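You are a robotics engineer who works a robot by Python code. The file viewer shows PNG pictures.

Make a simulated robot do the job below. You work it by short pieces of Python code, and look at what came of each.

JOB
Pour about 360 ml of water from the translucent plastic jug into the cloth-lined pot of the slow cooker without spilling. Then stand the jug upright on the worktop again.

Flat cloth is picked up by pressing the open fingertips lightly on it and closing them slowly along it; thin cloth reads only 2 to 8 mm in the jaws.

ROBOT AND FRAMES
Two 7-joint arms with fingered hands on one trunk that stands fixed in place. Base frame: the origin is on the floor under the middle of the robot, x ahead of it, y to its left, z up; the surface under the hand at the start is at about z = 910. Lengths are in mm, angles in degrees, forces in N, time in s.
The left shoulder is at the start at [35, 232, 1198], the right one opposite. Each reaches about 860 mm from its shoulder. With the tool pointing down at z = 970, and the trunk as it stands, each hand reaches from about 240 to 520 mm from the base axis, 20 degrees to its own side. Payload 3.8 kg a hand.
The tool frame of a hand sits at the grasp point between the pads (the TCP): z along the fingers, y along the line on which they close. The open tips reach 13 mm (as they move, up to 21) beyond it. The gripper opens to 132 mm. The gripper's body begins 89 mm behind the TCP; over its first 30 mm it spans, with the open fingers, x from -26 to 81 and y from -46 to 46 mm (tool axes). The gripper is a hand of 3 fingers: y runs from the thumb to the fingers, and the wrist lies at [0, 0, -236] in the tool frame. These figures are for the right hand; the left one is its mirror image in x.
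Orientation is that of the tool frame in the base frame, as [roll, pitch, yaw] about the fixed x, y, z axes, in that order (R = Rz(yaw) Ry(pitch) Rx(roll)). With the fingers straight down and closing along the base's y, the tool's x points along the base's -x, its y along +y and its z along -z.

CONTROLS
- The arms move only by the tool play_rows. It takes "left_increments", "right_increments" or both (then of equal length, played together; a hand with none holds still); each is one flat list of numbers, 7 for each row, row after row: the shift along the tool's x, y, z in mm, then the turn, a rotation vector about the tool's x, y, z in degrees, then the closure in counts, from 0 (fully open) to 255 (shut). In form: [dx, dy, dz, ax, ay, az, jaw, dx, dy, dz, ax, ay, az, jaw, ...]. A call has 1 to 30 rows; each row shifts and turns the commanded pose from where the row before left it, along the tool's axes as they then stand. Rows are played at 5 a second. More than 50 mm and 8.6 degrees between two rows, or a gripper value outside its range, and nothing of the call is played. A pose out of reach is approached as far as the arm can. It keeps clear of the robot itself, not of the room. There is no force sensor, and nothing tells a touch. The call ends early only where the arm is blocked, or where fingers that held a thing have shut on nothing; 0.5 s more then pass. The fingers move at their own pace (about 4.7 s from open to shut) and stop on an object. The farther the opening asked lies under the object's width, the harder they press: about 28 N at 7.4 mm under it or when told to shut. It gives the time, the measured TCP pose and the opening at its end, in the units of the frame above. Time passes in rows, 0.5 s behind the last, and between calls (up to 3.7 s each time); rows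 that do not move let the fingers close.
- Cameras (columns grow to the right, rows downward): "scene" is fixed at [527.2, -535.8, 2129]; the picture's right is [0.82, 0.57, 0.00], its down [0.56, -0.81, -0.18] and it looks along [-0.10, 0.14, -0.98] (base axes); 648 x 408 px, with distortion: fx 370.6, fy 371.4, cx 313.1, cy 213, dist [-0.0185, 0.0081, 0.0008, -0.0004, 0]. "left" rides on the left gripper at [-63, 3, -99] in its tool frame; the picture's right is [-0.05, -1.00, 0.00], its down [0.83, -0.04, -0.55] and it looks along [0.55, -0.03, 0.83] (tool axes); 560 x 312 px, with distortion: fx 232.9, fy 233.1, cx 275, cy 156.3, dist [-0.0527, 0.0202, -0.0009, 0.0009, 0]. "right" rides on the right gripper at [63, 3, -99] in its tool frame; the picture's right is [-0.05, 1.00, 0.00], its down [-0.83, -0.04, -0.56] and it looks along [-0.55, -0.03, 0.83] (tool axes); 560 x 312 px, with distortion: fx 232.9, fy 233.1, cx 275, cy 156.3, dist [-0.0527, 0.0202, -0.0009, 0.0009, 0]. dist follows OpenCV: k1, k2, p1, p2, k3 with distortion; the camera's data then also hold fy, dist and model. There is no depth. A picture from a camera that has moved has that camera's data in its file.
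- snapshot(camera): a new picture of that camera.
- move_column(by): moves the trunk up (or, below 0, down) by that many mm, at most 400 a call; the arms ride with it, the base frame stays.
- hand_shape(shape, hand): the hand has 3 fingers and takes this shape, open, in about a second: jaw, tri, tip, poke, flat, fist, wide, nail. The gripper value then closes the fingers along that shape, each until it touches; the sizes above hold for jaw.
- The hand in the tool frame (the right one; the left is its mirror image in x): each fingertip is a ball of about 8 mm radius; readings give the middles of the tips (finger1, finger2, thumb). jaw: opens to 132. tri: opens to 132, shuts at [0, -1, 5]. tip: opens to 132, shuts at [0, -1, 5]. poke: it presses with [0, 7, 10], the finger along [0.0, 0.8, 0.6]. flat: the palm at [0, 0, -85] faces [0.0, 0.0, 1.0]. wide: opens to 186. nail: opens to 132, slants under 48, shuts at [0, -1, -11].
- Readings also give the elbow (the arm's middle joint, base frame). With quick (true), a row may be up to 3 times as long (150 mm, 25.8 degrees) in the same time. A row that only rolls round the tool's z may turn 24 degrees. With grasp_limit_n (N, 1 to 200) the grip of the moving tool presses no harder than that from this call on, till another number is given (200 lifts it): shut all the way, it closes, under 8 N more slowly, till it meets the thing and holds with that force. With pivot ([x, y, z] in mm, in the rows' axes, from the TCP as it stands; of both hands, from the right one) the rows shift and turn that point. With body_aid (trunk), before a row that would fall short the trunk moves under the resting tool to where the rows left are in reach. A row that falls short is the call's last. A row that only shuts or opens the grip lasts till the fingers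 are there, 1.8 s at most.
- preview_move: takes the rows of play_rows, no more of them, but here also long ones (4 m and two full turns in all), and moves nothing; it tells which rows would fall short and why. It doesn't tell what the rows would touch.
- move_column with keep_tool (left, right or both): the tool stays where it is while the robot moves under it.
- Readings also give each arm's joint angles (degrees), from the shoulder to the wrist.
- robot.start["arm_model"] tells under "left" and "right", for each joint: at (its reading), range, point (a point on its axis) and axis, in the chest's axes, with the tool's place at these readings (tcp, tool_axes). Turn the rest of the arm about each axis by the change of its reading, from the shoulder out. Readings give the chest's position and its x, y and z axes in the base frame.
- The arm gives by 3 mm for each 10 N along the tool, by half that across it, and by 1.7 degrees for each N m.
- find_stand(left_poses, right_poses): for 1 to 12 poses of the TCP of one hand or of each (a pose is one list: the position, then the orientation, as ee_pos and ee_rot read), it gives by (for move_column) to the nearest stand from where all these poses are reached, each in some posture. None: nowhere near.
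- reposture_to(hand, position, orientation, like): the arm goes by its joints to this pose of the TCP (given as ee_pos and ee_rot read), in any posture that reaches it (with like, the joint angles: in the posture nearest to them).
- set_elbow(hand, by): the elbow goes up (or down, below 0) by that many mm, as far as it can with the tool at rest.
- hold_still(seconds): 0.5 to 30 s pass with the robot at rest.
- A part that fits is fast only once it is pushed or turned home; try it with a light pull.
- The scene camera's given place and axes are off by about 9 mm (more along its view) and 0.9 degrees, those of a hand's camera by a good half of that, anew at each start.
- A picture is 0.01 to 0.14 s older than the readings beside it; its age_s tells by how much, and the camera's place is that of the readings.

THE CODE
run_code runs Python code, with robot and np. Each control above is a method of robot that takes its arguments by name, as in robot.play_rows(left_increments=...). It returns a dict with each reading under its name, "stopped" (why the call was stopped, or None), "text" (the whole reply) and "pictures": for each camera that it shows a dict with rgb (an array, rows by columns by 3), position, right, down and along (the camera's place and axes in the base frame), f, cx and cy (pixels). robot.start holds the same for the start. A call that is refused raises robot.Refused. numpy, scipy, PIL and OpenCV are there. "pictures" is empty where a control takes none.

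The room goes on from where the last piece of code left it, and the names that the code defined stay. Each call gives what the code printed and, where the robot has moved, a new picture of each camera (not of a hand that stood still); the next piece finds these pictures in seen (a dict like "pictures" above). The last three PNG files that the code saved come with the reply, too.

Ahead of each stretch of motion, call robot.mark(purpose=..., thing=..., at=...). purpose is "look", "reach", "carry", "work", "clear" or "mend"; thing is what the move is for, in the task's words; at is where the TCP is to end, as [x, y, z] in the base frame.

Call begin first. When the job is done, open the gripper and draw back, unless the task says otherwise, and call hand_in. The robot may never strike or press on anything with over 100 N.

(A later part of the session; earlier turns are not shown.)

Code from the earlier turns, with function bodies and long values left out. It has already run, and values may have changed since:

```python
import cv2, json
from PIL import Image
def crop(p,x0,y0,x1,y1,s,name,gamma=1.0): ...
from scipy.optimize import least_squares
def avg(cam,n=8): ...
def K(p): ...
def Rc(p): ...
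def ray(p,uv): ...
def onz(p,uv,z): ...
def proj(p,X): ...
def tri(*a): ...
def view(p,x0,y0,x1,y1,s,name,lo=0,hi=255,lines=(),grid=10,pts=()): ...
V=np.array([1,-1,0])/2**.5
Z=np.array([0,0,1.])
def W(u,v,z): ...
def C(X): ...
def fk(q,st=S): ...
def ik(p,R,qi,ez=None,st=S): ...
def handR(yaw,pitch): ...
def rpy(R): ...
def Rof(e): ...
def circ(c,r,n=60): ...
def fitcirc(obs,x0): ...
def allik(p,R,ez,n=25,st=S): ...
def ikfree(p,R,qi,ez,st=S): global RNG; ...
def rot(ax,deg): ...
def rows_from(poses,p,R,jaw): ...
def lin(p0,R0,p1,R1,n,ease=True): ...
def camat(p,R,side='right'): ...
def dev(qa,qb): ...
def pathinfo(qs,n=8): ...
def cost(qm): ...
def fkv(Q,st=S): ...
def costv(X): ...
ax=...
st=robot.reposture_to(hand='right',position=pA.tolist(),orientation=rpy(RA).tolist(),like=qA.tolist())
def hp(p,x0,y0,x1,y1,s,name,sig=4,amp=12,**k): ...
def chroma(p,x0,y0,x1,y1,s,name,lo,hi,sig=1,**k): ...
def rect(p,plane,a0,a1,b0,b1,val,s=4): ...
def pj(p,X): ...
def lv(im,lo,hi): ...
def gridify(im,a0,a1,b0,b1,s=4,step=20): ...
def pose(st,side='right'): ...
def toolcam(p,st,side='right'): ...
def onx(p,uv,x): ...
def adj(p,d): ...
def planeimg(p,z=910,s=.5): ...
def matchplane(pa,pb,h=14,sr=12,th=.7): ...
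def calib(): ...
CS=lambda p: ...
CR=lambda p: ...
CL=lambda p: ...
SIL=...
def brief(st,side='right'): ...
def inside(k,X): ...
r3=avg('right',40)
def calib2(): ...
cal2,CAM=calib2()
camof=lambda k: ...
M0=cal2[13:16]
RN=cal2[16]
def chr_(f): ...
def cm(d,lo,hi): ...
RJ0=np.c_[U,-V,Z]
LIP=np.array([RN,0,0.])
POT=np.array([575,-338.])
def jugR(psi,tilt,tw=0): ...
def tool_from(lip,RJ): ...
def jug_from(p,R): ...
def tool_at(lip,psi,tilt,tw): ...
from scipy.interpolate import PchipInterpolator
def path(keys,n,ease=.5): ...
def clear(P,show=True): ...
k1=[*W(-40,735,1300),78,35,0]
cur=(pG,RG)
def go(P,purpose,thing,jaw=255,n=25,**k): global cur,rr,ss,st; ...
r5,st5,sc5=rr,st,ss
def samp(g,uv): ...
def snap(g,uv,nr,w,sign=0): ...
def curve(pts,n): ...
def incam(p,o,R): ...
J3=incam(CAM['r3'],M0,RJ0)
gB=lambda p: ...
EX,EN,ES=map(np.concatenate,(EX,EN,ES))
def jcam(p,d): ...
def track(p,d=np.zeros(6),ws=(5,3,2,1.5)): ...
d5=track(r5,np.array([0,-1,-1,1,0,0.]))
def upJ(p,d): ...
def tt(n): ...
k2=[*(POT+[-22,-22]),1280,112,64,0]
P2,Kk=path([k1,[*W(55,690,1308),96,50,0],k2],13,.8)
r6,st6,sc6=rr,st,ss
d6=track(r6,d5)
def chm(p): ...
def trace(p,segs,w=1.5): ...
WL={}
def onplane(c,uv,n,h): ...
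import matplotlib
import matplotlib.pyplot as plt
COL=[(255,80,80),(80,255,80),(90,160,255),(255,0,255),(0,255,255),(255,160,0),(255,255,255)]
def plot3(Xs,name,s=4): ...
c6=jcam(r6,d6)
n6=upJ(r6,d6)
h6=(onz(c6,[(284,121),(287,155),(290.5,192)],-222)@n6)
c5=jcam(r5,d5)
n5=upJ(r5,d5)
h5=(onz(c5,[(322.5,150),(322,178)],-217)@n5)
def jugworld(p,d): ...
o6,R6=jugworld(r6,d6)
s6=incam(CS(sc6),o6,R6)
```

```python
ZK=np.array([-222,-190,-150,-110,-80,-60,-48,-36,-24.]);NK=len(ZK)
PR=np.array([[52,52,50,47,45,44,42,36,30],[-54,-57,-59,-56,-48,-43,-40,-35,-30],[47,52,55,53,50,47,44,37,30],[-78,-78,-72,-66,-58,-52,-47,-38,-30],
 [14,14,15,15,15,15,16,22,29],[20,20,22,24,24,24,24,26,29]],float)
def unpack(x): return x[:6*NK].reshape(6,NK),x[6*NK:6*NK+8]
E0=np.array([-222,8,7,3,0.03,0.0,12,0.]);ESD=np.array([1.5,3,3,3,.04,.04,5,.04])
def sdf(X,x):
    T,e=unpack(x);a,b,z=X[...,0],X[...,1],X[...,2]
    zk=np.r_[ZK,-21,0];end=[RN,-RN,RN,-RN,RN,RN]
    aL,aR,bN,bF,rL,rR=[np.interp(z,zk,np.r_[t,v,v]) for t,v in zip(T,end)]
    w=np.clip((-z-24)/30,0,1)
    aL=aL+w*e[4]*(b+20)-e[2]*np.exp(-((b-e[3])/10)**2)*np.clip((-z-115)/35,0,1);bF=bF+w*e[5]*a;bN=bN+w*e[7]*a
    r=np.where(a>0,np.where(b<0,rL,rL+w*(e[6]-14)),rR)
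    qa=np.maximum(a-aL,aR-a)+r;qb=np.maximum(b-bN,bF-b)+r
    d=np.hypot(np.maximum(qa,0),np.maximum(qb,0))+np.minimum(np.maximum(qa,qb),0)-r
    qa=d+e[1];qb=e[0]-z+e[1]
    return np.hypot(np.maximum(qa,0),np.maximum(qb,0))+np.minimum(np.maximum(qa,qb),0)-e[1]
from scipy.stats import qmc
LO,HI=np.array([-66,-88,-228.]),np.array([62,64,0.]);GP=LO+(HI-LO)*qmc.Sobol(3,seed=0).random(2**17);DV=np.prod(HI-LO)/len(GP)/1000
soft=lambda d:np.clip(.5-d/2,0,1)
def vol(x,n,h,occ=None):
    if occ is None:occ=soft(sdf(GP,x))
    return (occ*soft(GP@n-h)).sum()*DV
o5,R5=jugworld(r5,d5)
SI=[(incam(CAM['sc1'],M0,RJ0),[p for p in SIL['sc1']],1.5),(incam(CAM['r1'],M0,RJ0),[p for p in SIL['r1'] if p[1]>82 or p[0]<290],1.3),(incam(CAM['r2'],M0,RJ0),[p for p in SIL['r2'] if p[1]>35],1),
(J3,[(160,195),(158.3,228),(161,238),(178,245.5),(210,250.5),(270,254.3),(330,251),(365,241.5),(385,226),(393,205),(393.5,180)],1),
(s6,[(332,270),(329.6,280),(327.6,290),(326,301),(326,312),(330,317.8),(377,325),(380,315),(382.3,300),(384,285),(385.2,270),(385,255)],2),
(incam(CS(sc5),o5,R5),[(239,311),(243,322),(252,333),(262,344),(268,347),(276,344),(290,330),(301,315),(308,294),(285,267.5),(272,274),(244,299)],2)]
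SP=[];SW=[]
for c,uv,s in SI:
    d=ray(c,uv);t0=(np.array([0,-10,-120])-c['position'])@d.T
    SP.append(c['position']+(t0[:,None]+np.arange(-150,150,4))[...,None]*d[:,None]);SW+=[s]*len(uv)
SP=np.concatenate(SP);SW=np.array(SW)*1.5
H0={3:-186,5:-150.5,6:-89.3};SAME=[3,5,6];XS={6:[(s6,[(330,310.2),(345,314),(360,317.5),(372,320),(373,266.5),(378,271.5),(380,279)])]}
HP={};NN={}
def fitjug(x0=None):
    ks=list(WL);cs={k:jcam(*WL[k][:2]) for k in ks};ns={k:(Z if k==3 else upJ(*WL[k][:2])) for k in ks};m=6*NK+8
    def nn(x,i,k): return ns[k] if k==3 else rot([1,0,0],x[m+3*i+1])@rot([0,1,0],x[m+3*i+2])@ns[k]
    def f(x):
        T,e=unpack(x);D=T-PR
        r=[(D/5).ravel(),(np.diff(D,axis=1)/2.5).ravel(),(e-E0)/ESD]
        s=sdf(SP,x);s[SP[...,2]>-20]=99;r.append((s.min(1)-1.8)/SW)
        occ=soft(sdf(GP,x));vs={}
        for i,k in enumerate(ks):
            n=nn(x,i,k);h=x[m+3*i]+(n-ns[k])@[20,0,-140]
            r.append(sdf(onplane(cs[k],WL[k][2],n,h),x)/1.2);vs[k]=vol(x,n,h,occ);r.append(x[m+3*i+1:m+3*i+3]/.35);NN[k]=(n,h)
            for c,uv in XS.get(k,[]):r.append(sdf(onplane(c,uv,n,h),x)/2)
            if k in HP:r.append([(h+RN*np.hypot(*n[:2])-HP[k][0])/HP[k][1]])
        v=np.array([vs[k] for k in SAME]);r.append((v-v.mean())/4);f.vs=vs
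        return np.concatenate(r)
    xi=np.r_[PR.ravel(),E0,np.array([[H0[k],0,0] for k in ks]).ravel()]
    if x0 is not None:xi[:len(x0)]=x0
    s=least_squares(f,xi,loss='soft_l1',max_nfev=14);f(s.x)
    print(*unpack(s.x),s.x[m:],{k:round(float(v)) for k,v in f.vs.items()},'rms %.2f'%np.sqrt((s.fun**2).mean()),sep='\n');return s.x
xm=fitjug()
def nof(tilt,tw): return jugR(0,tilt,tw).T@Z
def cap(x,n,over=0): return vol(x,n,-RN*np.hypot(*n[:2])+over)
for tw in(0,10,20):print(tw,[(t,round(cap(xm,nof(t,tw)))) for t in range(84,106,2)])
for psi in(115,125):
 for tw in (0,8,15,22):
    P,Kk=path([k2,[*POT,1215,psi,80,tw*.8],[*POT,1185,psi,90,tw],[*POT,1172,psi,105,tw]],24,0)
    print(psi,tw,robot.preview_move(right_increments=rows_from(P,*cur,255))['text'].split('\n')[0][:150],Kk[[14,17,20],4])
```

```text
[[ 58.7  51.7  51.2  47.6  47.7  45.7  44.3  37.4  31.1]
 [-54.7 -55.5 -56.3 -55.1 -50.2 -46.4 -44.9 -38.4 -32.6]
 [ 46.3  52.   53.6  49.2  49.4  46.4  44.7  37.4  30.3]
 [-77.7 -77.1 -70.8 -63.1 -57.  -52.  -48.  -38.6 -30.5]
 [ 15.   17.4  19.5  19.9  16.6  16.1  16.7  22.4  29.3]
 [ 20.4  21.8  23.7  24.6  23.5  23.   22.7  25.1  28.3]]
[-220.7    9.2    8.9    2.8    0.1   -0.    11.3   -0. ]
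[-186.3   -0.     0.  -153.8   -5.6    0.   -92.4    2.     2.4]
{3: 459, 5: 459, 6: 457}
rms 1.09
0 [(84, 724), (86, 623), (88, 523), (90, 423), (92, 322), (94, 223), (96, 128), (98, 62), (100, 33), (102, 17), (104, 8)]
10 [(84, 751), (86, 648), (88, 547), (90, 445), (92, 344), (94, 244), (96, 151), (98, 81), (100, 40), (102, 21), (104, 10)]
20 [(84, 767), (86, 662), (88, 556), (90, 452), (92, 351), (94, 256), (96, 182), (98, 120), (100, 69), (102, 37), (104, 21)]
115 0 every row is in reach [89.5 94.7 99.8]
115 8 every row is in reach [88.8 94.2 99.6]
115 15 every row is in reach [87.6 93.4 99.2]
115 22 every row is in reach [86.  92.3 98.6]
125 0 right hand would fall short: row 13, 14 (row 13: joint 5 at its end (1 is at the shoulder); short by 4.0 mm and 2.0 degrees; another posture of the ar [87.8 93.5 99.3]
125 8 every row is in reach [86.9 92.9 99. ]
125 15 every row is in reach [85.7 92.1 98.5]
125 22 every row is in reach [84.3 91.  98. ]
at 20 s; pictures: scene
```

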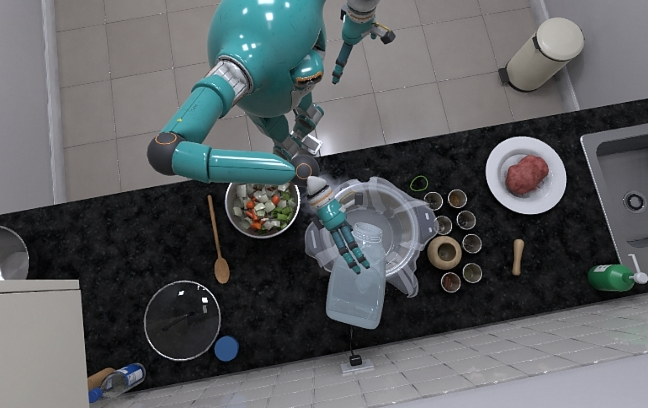

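```python
hd=np.array([np.cos(np.radians(115)),np.sin(np.radians(115))]);LP=POT-15*hd
k3=[*LP,1200,115,86,15]
P3,Kk=path([k2,[*(LP+[-6,-4]),1240,114,76,8],k3],14,1)
SURF=GP[np.abs(sdf(GP,xm)-2)<.7]
def clear2(P):
    for i,(p,R) in enumerate(P):
        o,RJ=jug_from(p,R);X=SURF@RJ.T+o;Hn=np.array([[0,-67,8],[10,-70,-20],[0,-72,-48],[0,-50,-100],[26,-46,-120],[-26,-46,-120],[81,0,-100],[0,-40,-236]])@R.T+p
        print(i,'jug zmin %.0f vmax %.0f hand zmin %.0f'%(X[:,2].min(),(X@V).max(),Hn[:,2].min()))
clear2(P3[::2]+[P3[-1]]);clear2([tool_at([*LP,z],115,t,17) for t,z in((90,1186),(95,1174),(100,1170))])
```

```text
0 jug zmin 1156 vmax 886 hand zmin 1211
1 jug zmin 1157 vmax 890 hand zmin 1206
2 jug zmin 1157 vmax 896 hand zmin 1198
3 jug zmin 1154 vmax 900 hand zmin 1187
4 jug zmin 1150 vmax 900 hand zmin 1175
5 jug zmin 1146 vmax 900 hand zmin 1165
6 jug zmin 1143 vmax 898 hand zmin 1158
7 jug zmin 1143 vmax 898 hand zmin 1157
0 jug zmin 1142 vmax 896 hand zmin 1149
1 jug zmin 1149 vmax 891 hand zmin 1142
2 jug zmin 1153 vmax 890 hand zmin 1143
at 20 s; pictures: none, as the robot has not moved
```

```python
go(P3+[P3[-1]]*3,'work','pour water from the jug into the cloth-lined pot')
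r7,st7,sc7=rr,st,ss
d7=track(r7,d6);print(tt(upJ(r7,d7)))
def predline(x,n,Vv=None,h=None):
    from scipy.optimize import brentq
    occ=soft(sdf(GP,x))
    if h is None:h=brentq(lambda h:vol(x,n,h,occ)-Vv,-250,50)
    e1=np.cross(n,Z);e1/=np.linalg.norm(e1);e2=np.cross(n,e1);g=np.arange(-260,260,.5);X=h*n+g[:,None,None]*e1+g[None,:,None]*e2
    cs,_=cv2.findContours(((sdf(X,x)<0)&(X[...,2]<0)).astype(np.uint8),cv2.RETR_EXTERNAL,cv2.CHAIN_APPROX_NONE);c=max(cs,key=len)[::3,0];return X[c[:,1],c[:,0]],h
Lw,h=predline(xm,upJ(r7,d7),458);print(h)
view(jcam(r7,d7),100,0,420,290,4,'a.png',70,220,grid=20,pts=list(pj(jcam(r7,d7),Lw[::4])))
s7=incam(CS(sc7),*jugworld(r7,d7))
view(s7,290,175,430,335,7,'b.png',50,220,pts=list(pj(s7,Lw[::8])))
_=chroma(rr,130,20,340,280,5,'c.png',3,17)
```

```text
None 24.2 pos [612.5, -418.1, 1220.9] [ 137.5  728.7 1220.9] rot [102.8, 6.9, 71.1] open 90.4 
 tips [[12.7, 51.6, 5.7], [-11.4, 53.9, 6.5], [0.2, -58.1, 4.3]] 
 q [-25.3, 135.9, 33.5, 107.8, -146.2, 49.9, -79.5] elbow [-227.3  429.6 1365.2] chest [-5.4, 0.9, 1171.7]
 err [ 0.5  0.2 -3.1] [0.06, -0.03, -0.17] []
jug shift [0.7, -1.32, -1.42, -1.39, -0.76, 1.31] med res 0.71 128
(np.float64(84.62396170887408), np.float64(16.18265579631818))
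-40.99466124008561
at 26 s; pictures: scene, right, a.png, b.png, c.png
```

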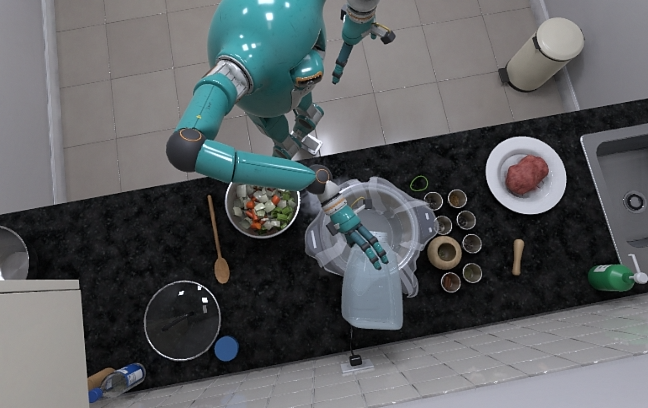

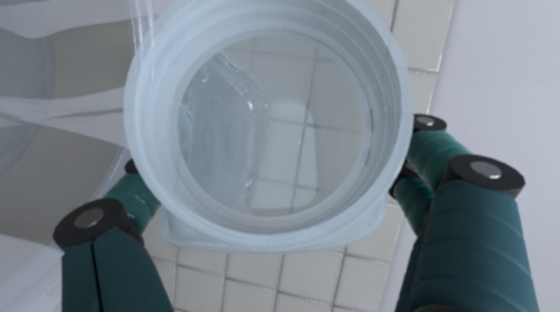

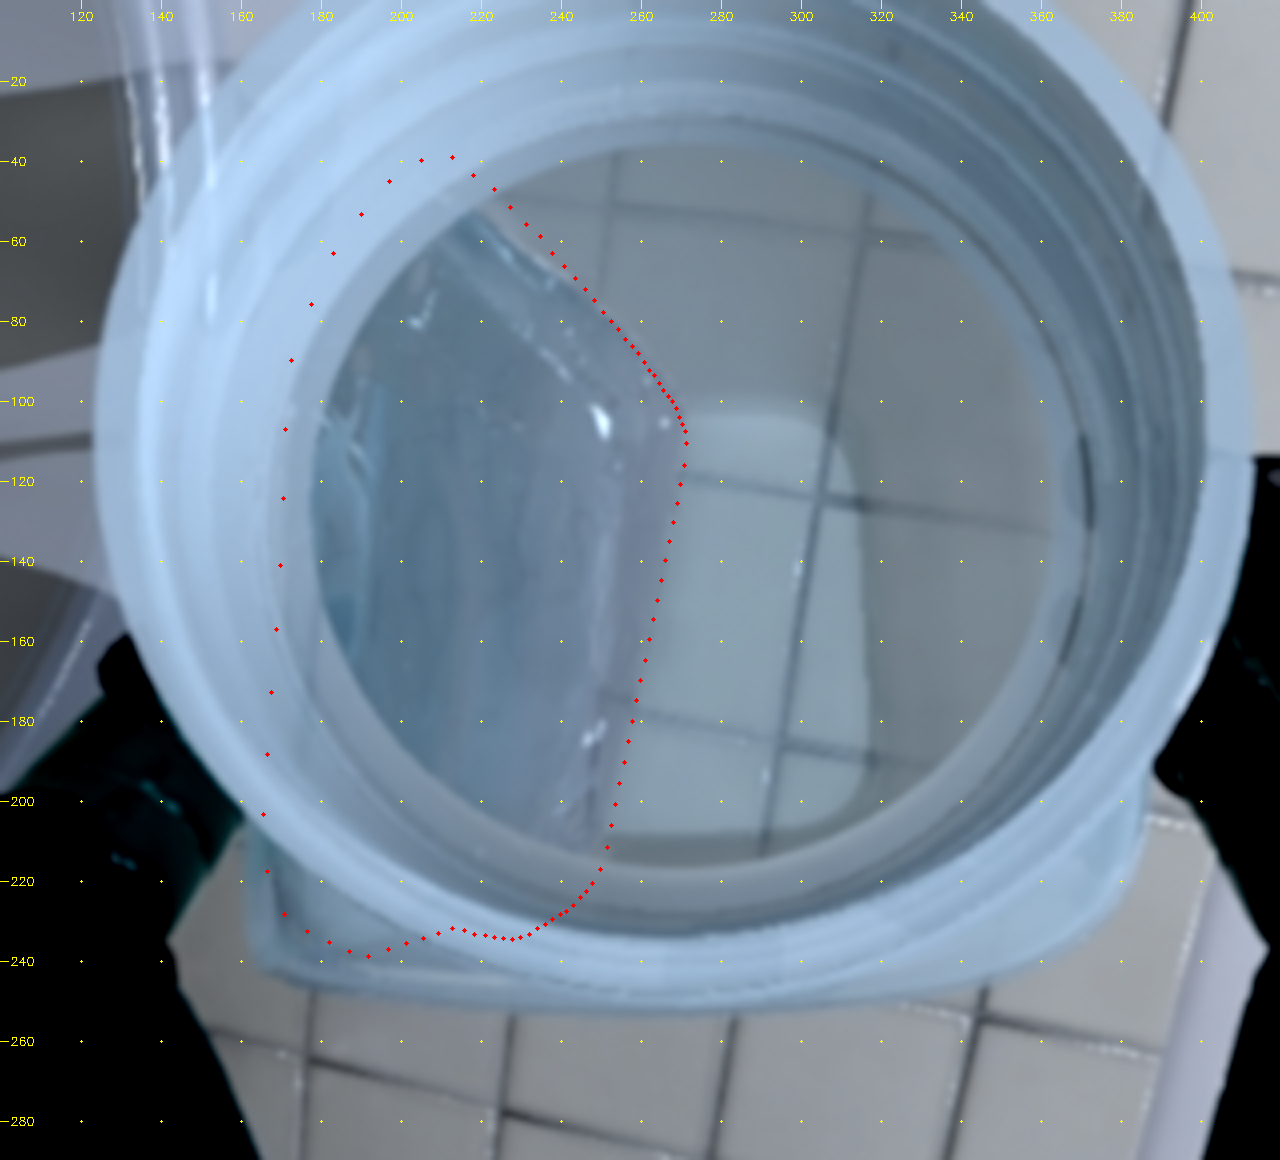

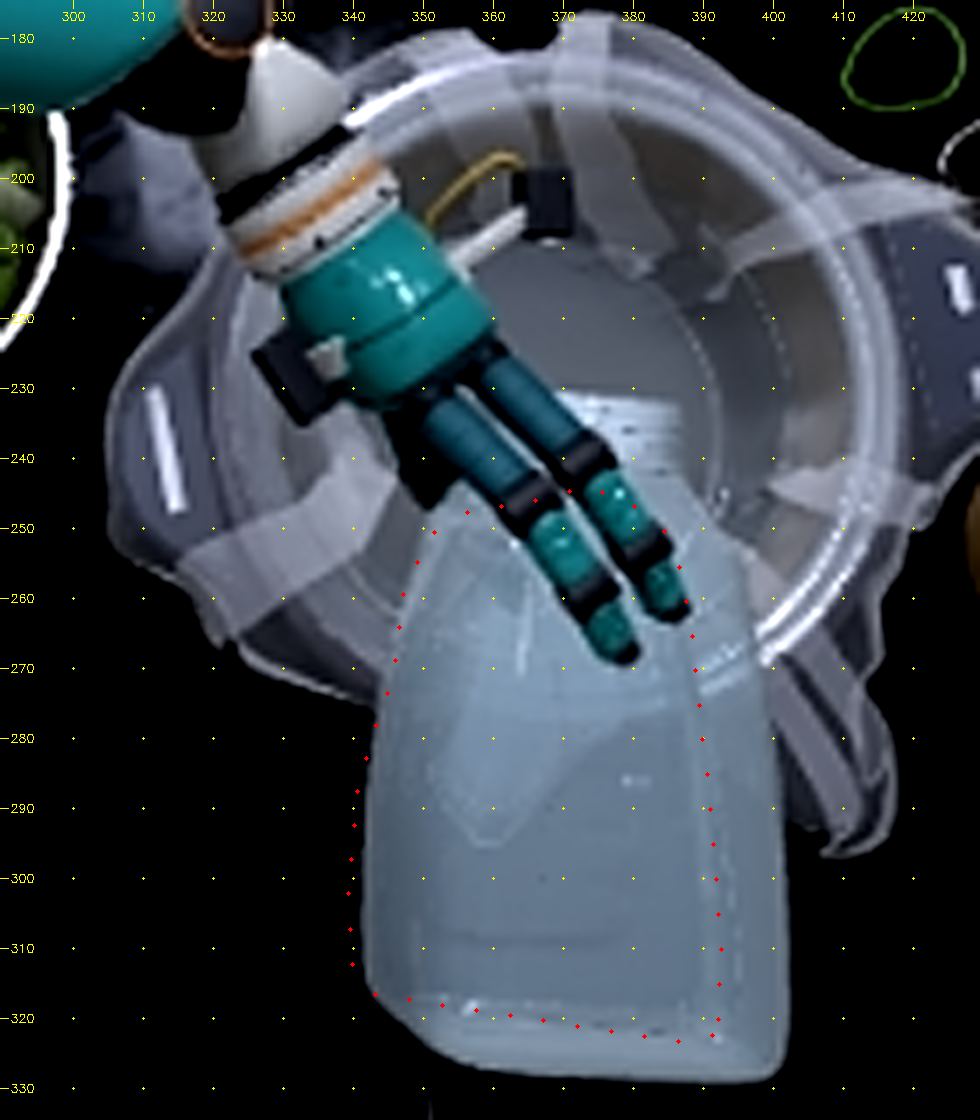

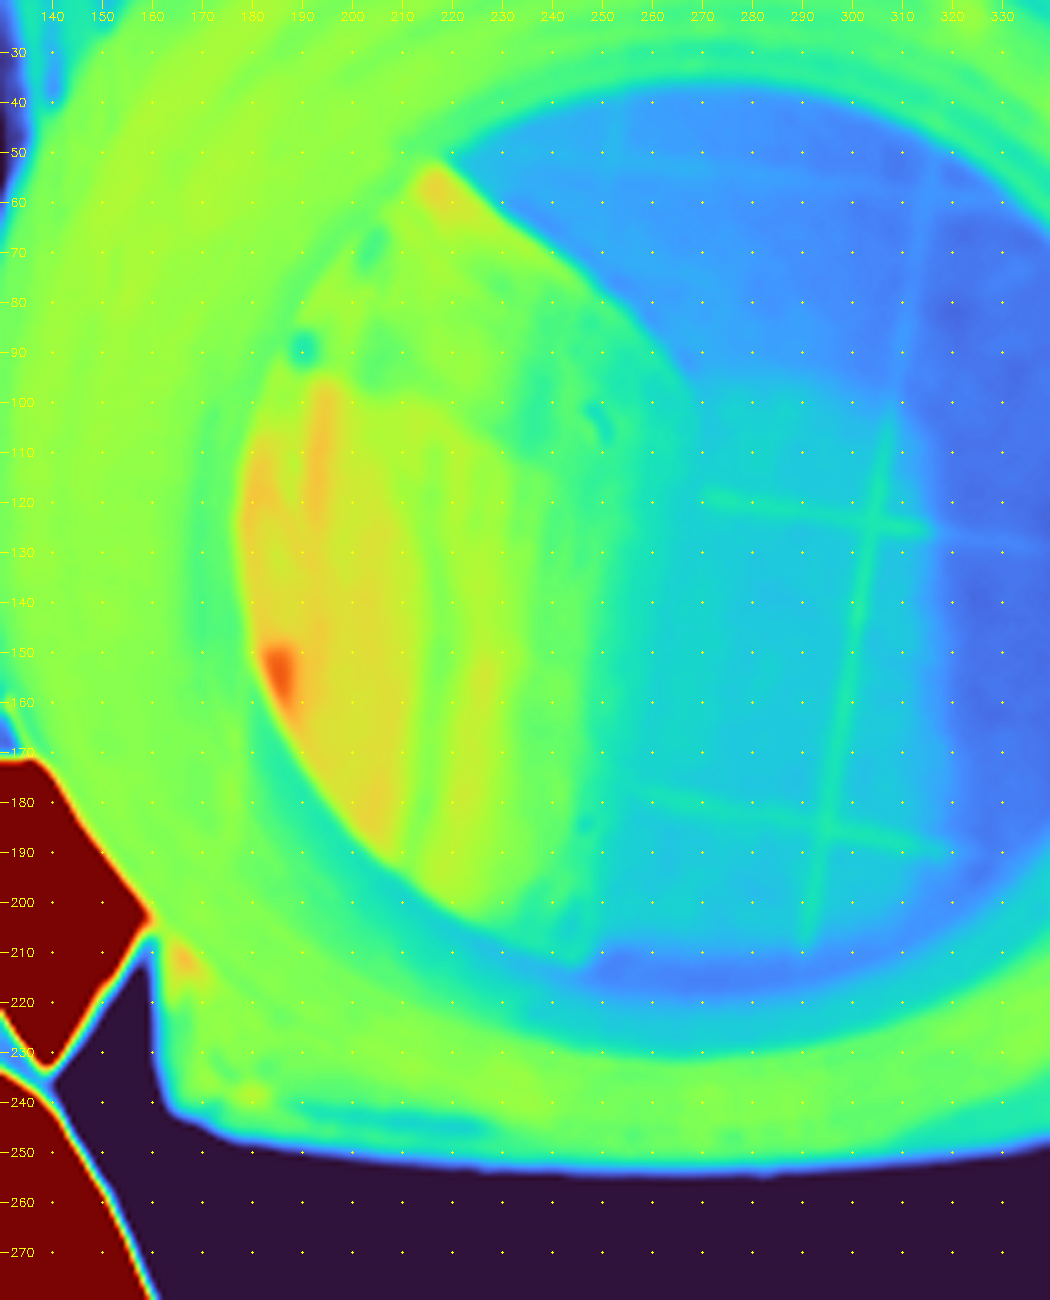

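```python
r7b=avg('right',30);sc7b=avg('scene',25)
# neck-bottom edge lies at about z=-22
i0=24+14+14;uvn=pj(J3,EX[i0:i0+50]);EX[i0:i0+50]=onz(J3,uvn,-22.5);print(np.linalg.norm(EX[i0:i0+50:5,:2],axis=1))
d5=track(r5,d5);d6=track(r6,d6)
d7=track(r7,np.array([1,-1,-1.5,-4.5,-.8,0]),(7,5,3,2,1.5));d7b=track(r7b,d7);print(tt(upJ(r7,d7)),tt(upJ(r7b,d7b)))
Lw,h=predline(xm,upJ(r7b,d7b),458);print(h)
uv,nr=curve([(288,117),(300,117.7),(309,121),(314,129),(316.5,150),(319,178)],14);uv,_=snap(gB(r6),uv,nr,1.5);FL=onz(jcam(r6,d6),uv,-221)
view(jcam(r7b,d7b),100,0,420,290,4,'a.png',70,220,grid=20,pts=list(pj(jcam(r7b,d7b),Lw[::4]))+list(pj(jcam(r7b,d7b),EX)),lines=[(FL,(0,255,0))])
s7=incam(CS(sc7b),*jugworld(r7b,d7b))
view(s7,290,175,430,335,7,'b.png',50,220,pts=list(pj(s7,Lw[::8])))
_=chroma(r7b,130,20,340,280,5,'c.png',3,17)
```

```text
[28.8 29.  29.1 29.4 29.5 29.6 29.5 29.4 29.1 28.9]
jug shift [0.47, -0.59, -1.05, 1.15, -0.47, 0.13] med res 0.24 153
jug shift [1.22, -0.62, -1.27, 0.8, -1.08, 0.26] med res 0.24 153
jug shift [1.47, -0.87, -1.67, -4.84, -1.4, 0.72] med res 0.27 151
jug shift [1.48, -0.89, -1.66, -4.85, -1.41, 0.71] med res 0.26 151
(np.float64(83.10652203991977), np.float64(15.267654637013749)) (np.float64(83.09108734179385), np.float64(15.25352847200967))
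-44.50441347204333
at 26 s; pictures: a.png, b.png, c.png
```

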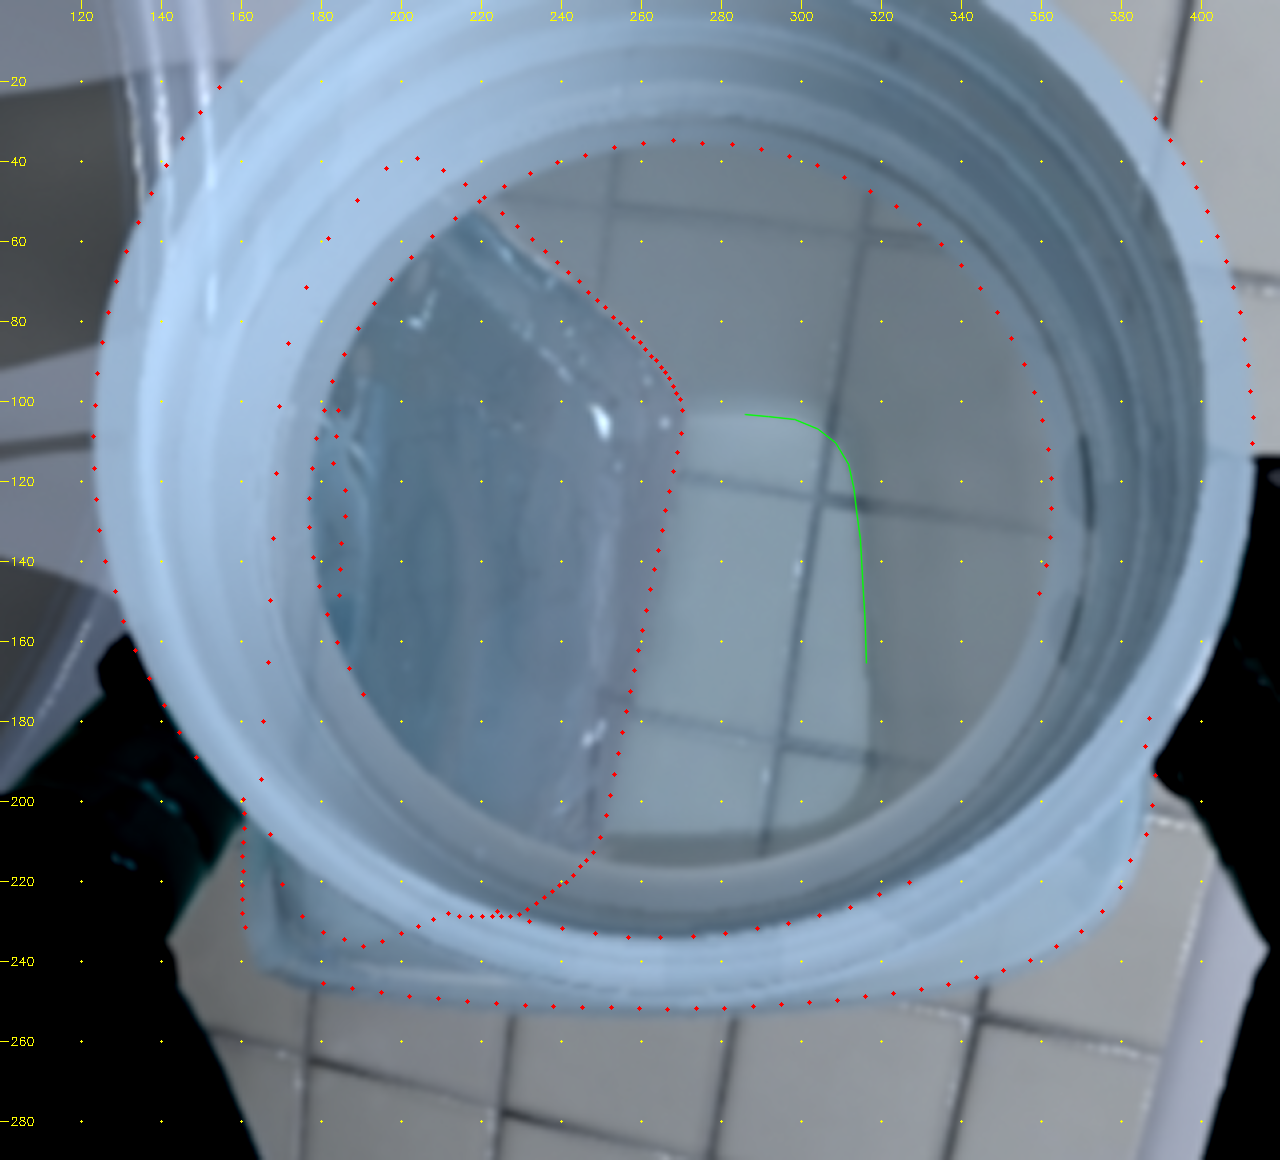

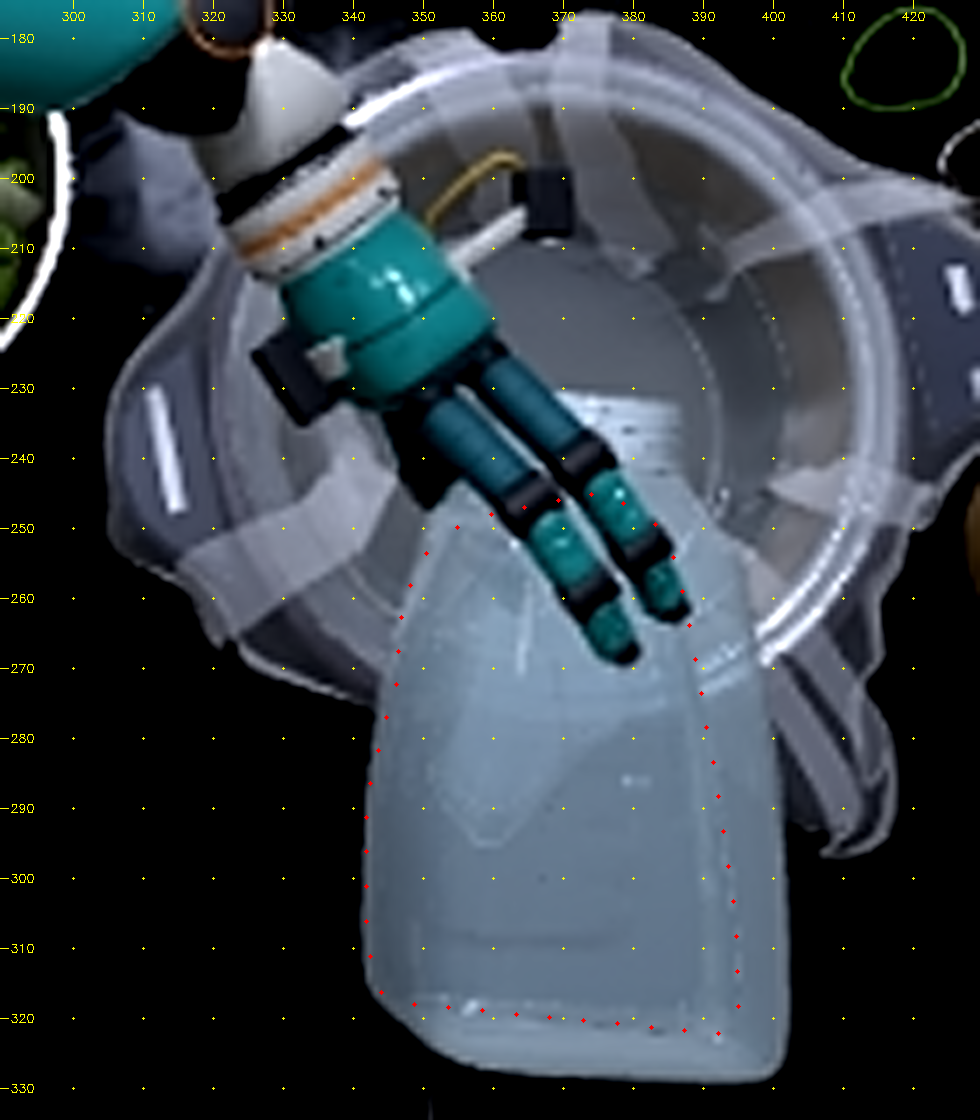

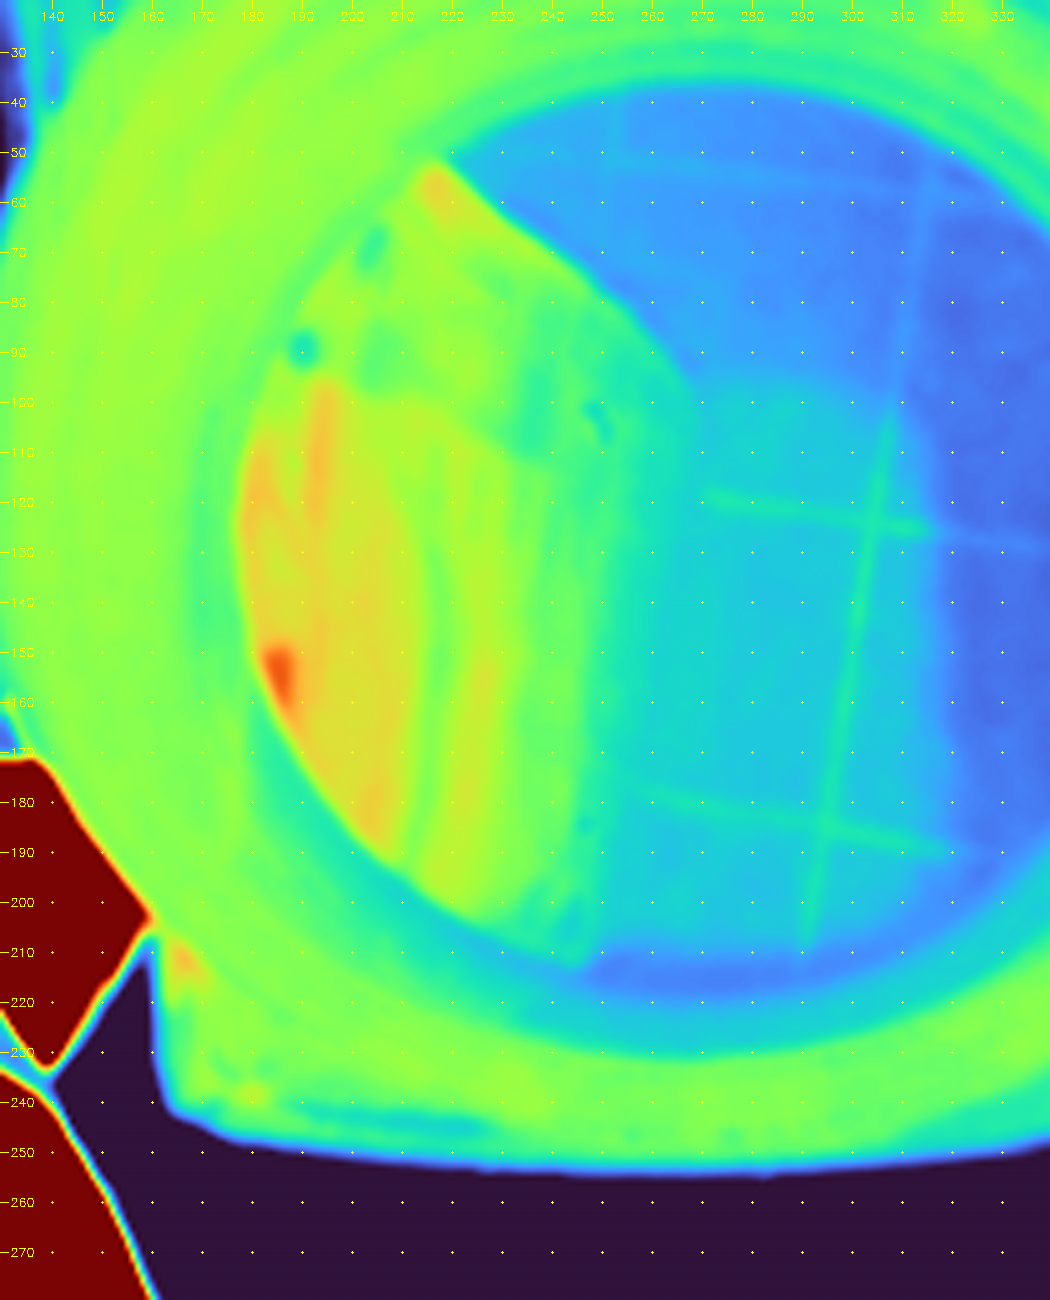

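```python
# add floor edge to the tracker
uv,nr=curve([(278,103),(295,103.6),(305,107.5),(311,116),(314.5,140),(317,175),(315.5,196),(308,205),(295,208),(270,208.3)],30);uv,_=snap(gB(r7b),uv,nr,1.5)
EX=np.r_[EX[:-8],onz(jcam(r7b,d7b),uv,-221)];EN=np.r_[EN[:-8],nr];ES=np.r_[ES[:-8],np.sign(samp(gB(r7b),uv+1.5*nr)-samp(gB(r7b),uv-1.5*nr))]
o,RJ=jugworld(r7b,d7b);print('lip',o+RJ@rot(Z,-15)@LIP,'jug zmin',(SURF@RJ.T+o)[:,2].min())
k4=[*LP,1180,115,96,15]
s=PchipInterpolator([0,1,7,22,24],[0,.03,.48,.98,1])(np.arange(1,25))
P4=[tool_at((np.array(k3)+(np.array(k4)-k3)*a)[:3],115,86+10*a,15) for a in s]
go(P4+[P4[-1]]*4,'work','pour water from the jug into the cloth-lined pot')
r8,st8,sc8=rr,st,ss
def report(p,s_,d,Vv=None):
    d=track(p,d,(7,5,3,2,1.5));n=upJ(p,d);print('tilt',tt(n),'cap',cap(xm,n),cap(xm,n,1),cap(xm,n,2))
    Lw,h=predline(xm,n,Vv,None if Vv else -RN*np.hypot(*n[:2]))
    view(jcam(p,d),0,0,420,290,3.5,'a.png',70,220,grid=20,pts=list(pj(jcam(p,d),Lw[::6])),lines=[(EX[-30:],(0,255,0))])
    s7=incam(CS(s_),*jugworld(p,d));view(s7,290,175,430,335,7,'b.png',50,220,pts=list(pj(s7,Lw[::8])))
    chroma(p,100,20,340,280,4.5,'c.png',3,17);return d
d8=report(r8,sc8,d7b)
```

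```text
lip [ 576.8 -355.1 1198.1] jug zmin 1129.8377550538003
None 31.2 pos [610.6, -413.0, 1214.1] [ 139.7  723.8 1214.1] rot [95.6, 14.2, 69.8] open 90.3 
 tips [[12.7, 51.6, 5.7], [-11.4, 53.9, 6.5], [0.2, -58.1, 4.3]] 
 q [-29.1, 137.8, 32.6, 111.2, -159.5, 57.3, -74.1] elbow [-214.2  433.  1361.3] chest [-5.4, 0.9, 1171.7]
 err [ 0.8  0.5 -2.3] [-0.1, -0.06, -0.15] []
jug shift [1.47, -0.9, -1.78, -5.32, -1.36, 0.64] med res 0.25 162
tilt (np.float64(93.15215734700284), np.float64(16.11252991368984)) cap 291.768951234026 313.5707046714049 335.67697488056064
at 54 s; pictures: scene, right, a.png, b.png, c.png
```

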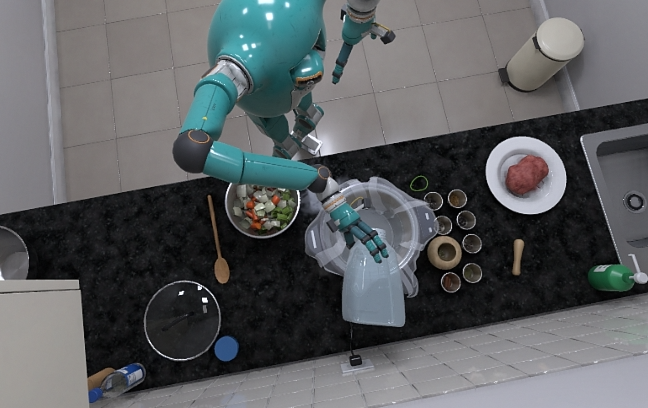

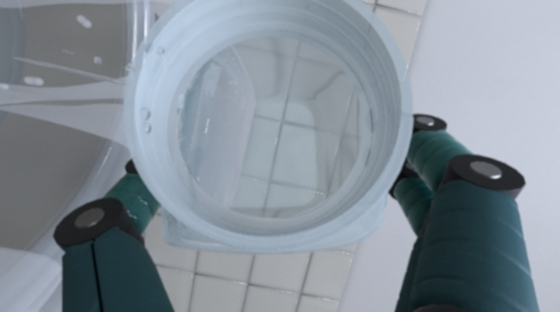

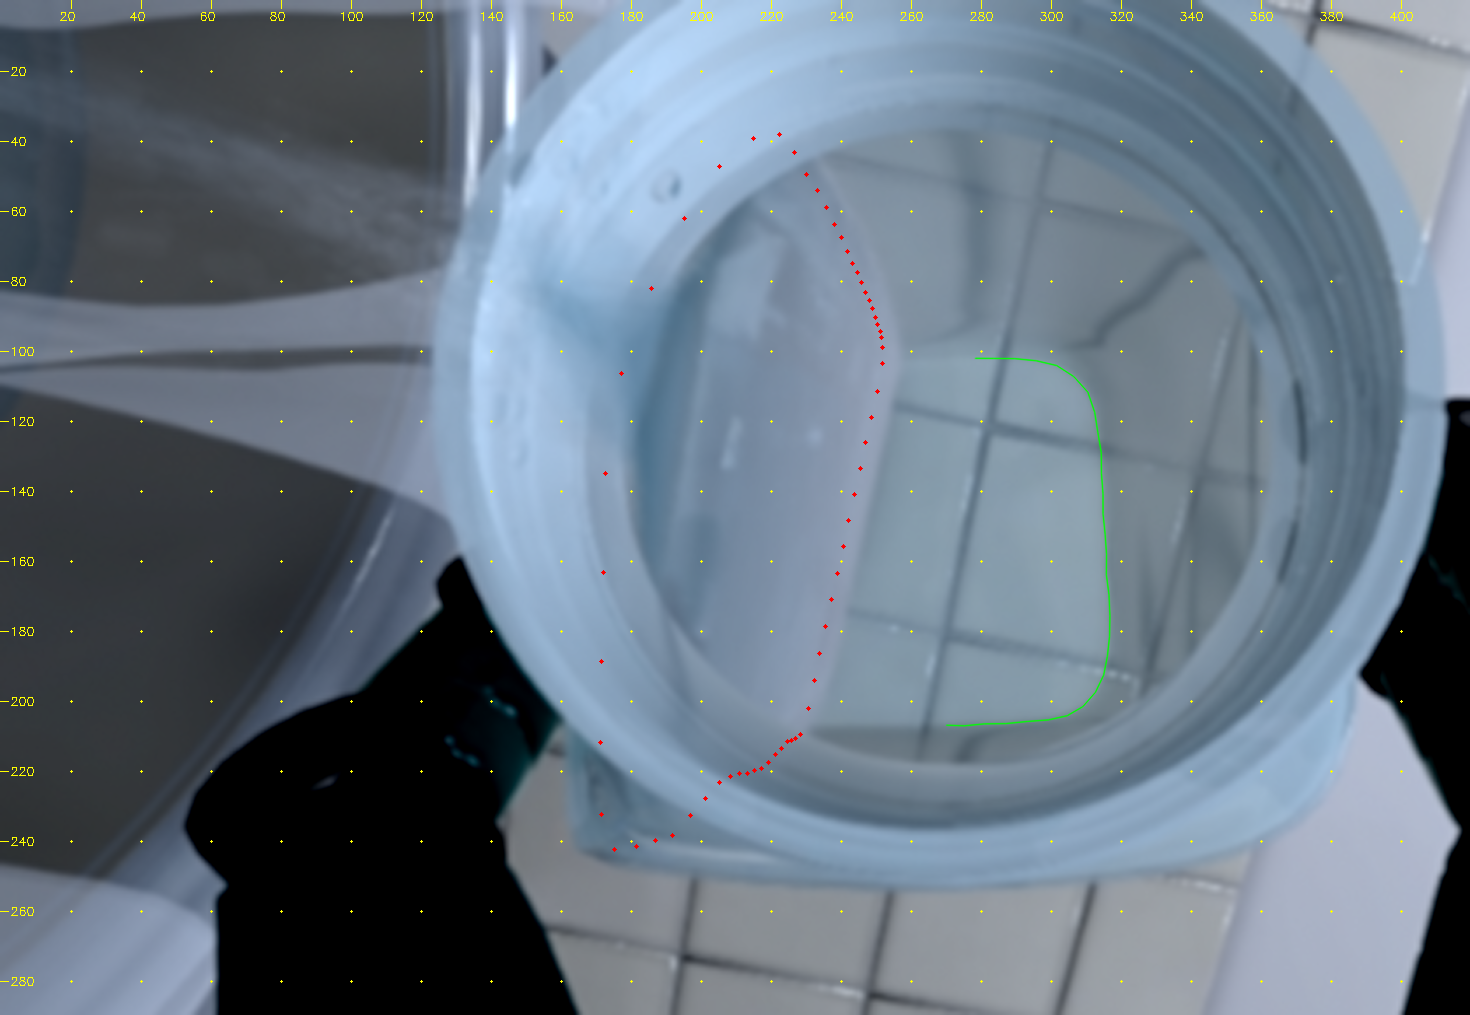

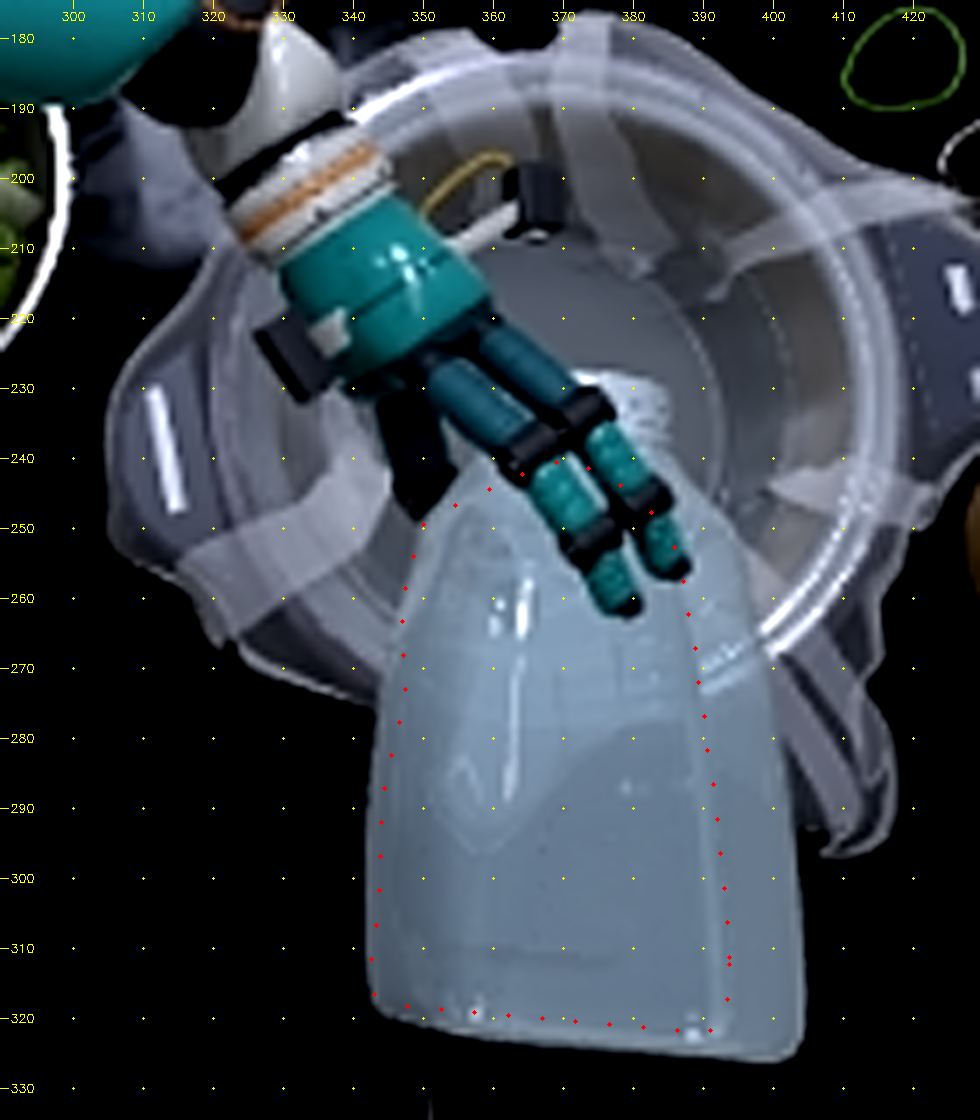

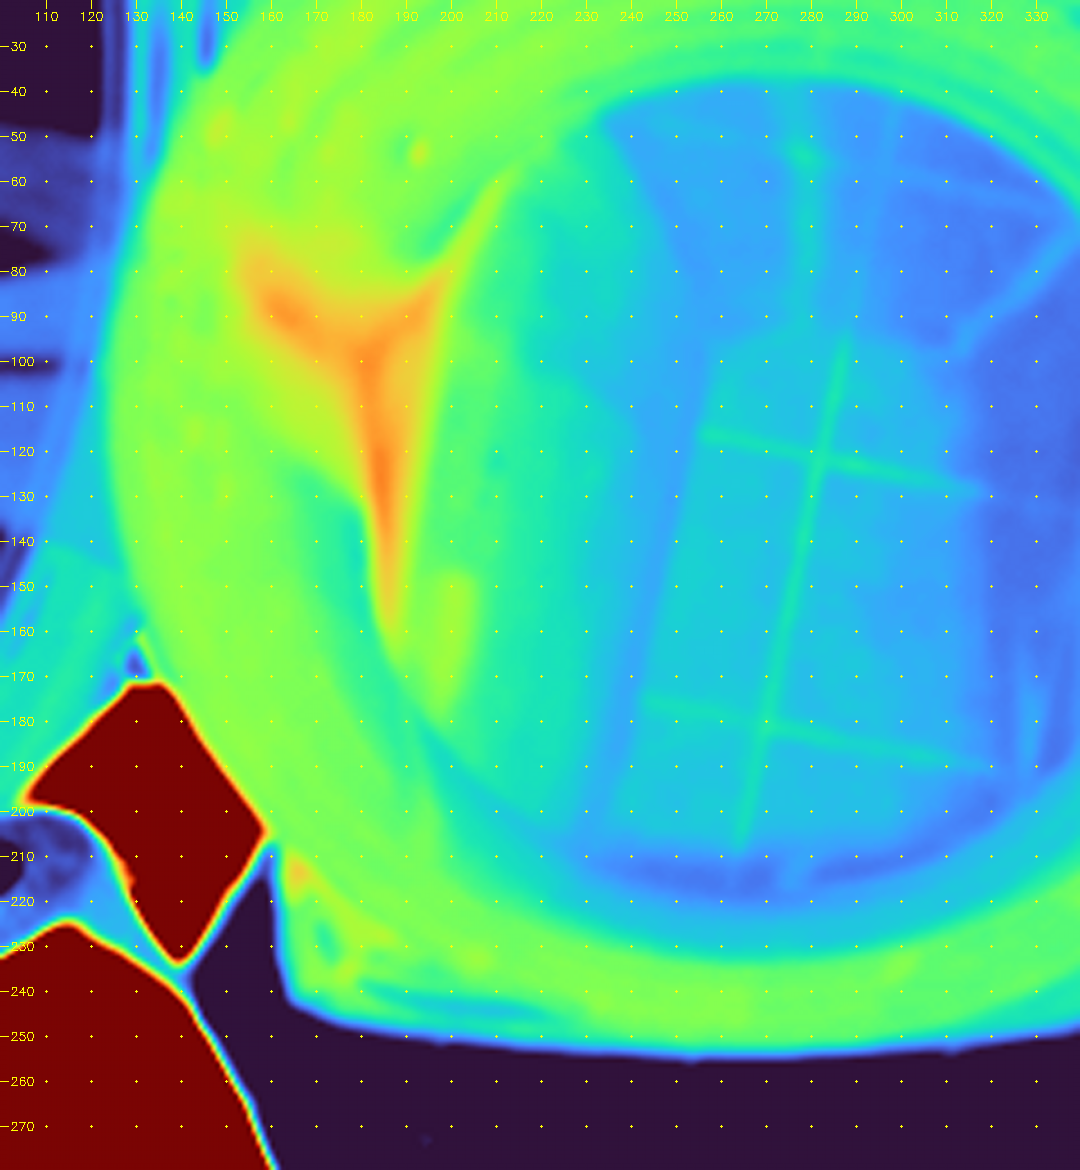

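```python
def one(p): p=dict(p);p['f32']=p['rgb'].astype(np.float32);return p
r8b=one(seen['right']);sc8b=one(seen['scene'])
d8b=track(r8b,d8);n=upJ(r8b,d8b);print(tt(n))
c=jcam(r8b,d8b)
LS=[]
for Vv,col in((290,(255,0,0)),(350,(0,255,0)),(410,(255,255,0))):
    Lw,h=predline(xm,n,Vv);LS.append((Lw,col));print(Vv,h+RN*np.hypot(*n[:2]))
a=view(c,200,30,290,230,5,None,110,180,grid=20);b=view(c,200,30,290,230,5,None,110,180,grid=20,lines=LS)
Image.fromarray(np.hstack([a,b,hp(c,200,30,290,230,5,None,3,15,grid=20)])).save('a.png')
view(c,0,0,280,200,5,'b.png',70,220,grid=20)
c=jcam(r7b,d7b);n=upJ(r7b,d7b);LS=[(predline(xm,n,Vv)[0],col) for Vv,col in((400,(255,0,0)),(460,(0,255,0)))]
Image.fromarray(np.hstack([view(c,200,30,290,230,5,None,110,180,grid=20),view(c,200,30,290,230,5,None,110,180,grid=20,lines=LS),hp(c,200,30,290,230,5,None,3,15,grid=20)])).save('c.png')
```

```text
jug shift [1.47, -0.95, -1.82, -5.24, -1.32, 0.59] med res 0.26 163
(np.float64(93.23312389874947), np.float64(16.044254444941178))
290 0.10513883383176292
350 2.826458969954029
410 5.478127418465615
at 54 s; pictures: a.png, b.png, c.png
```

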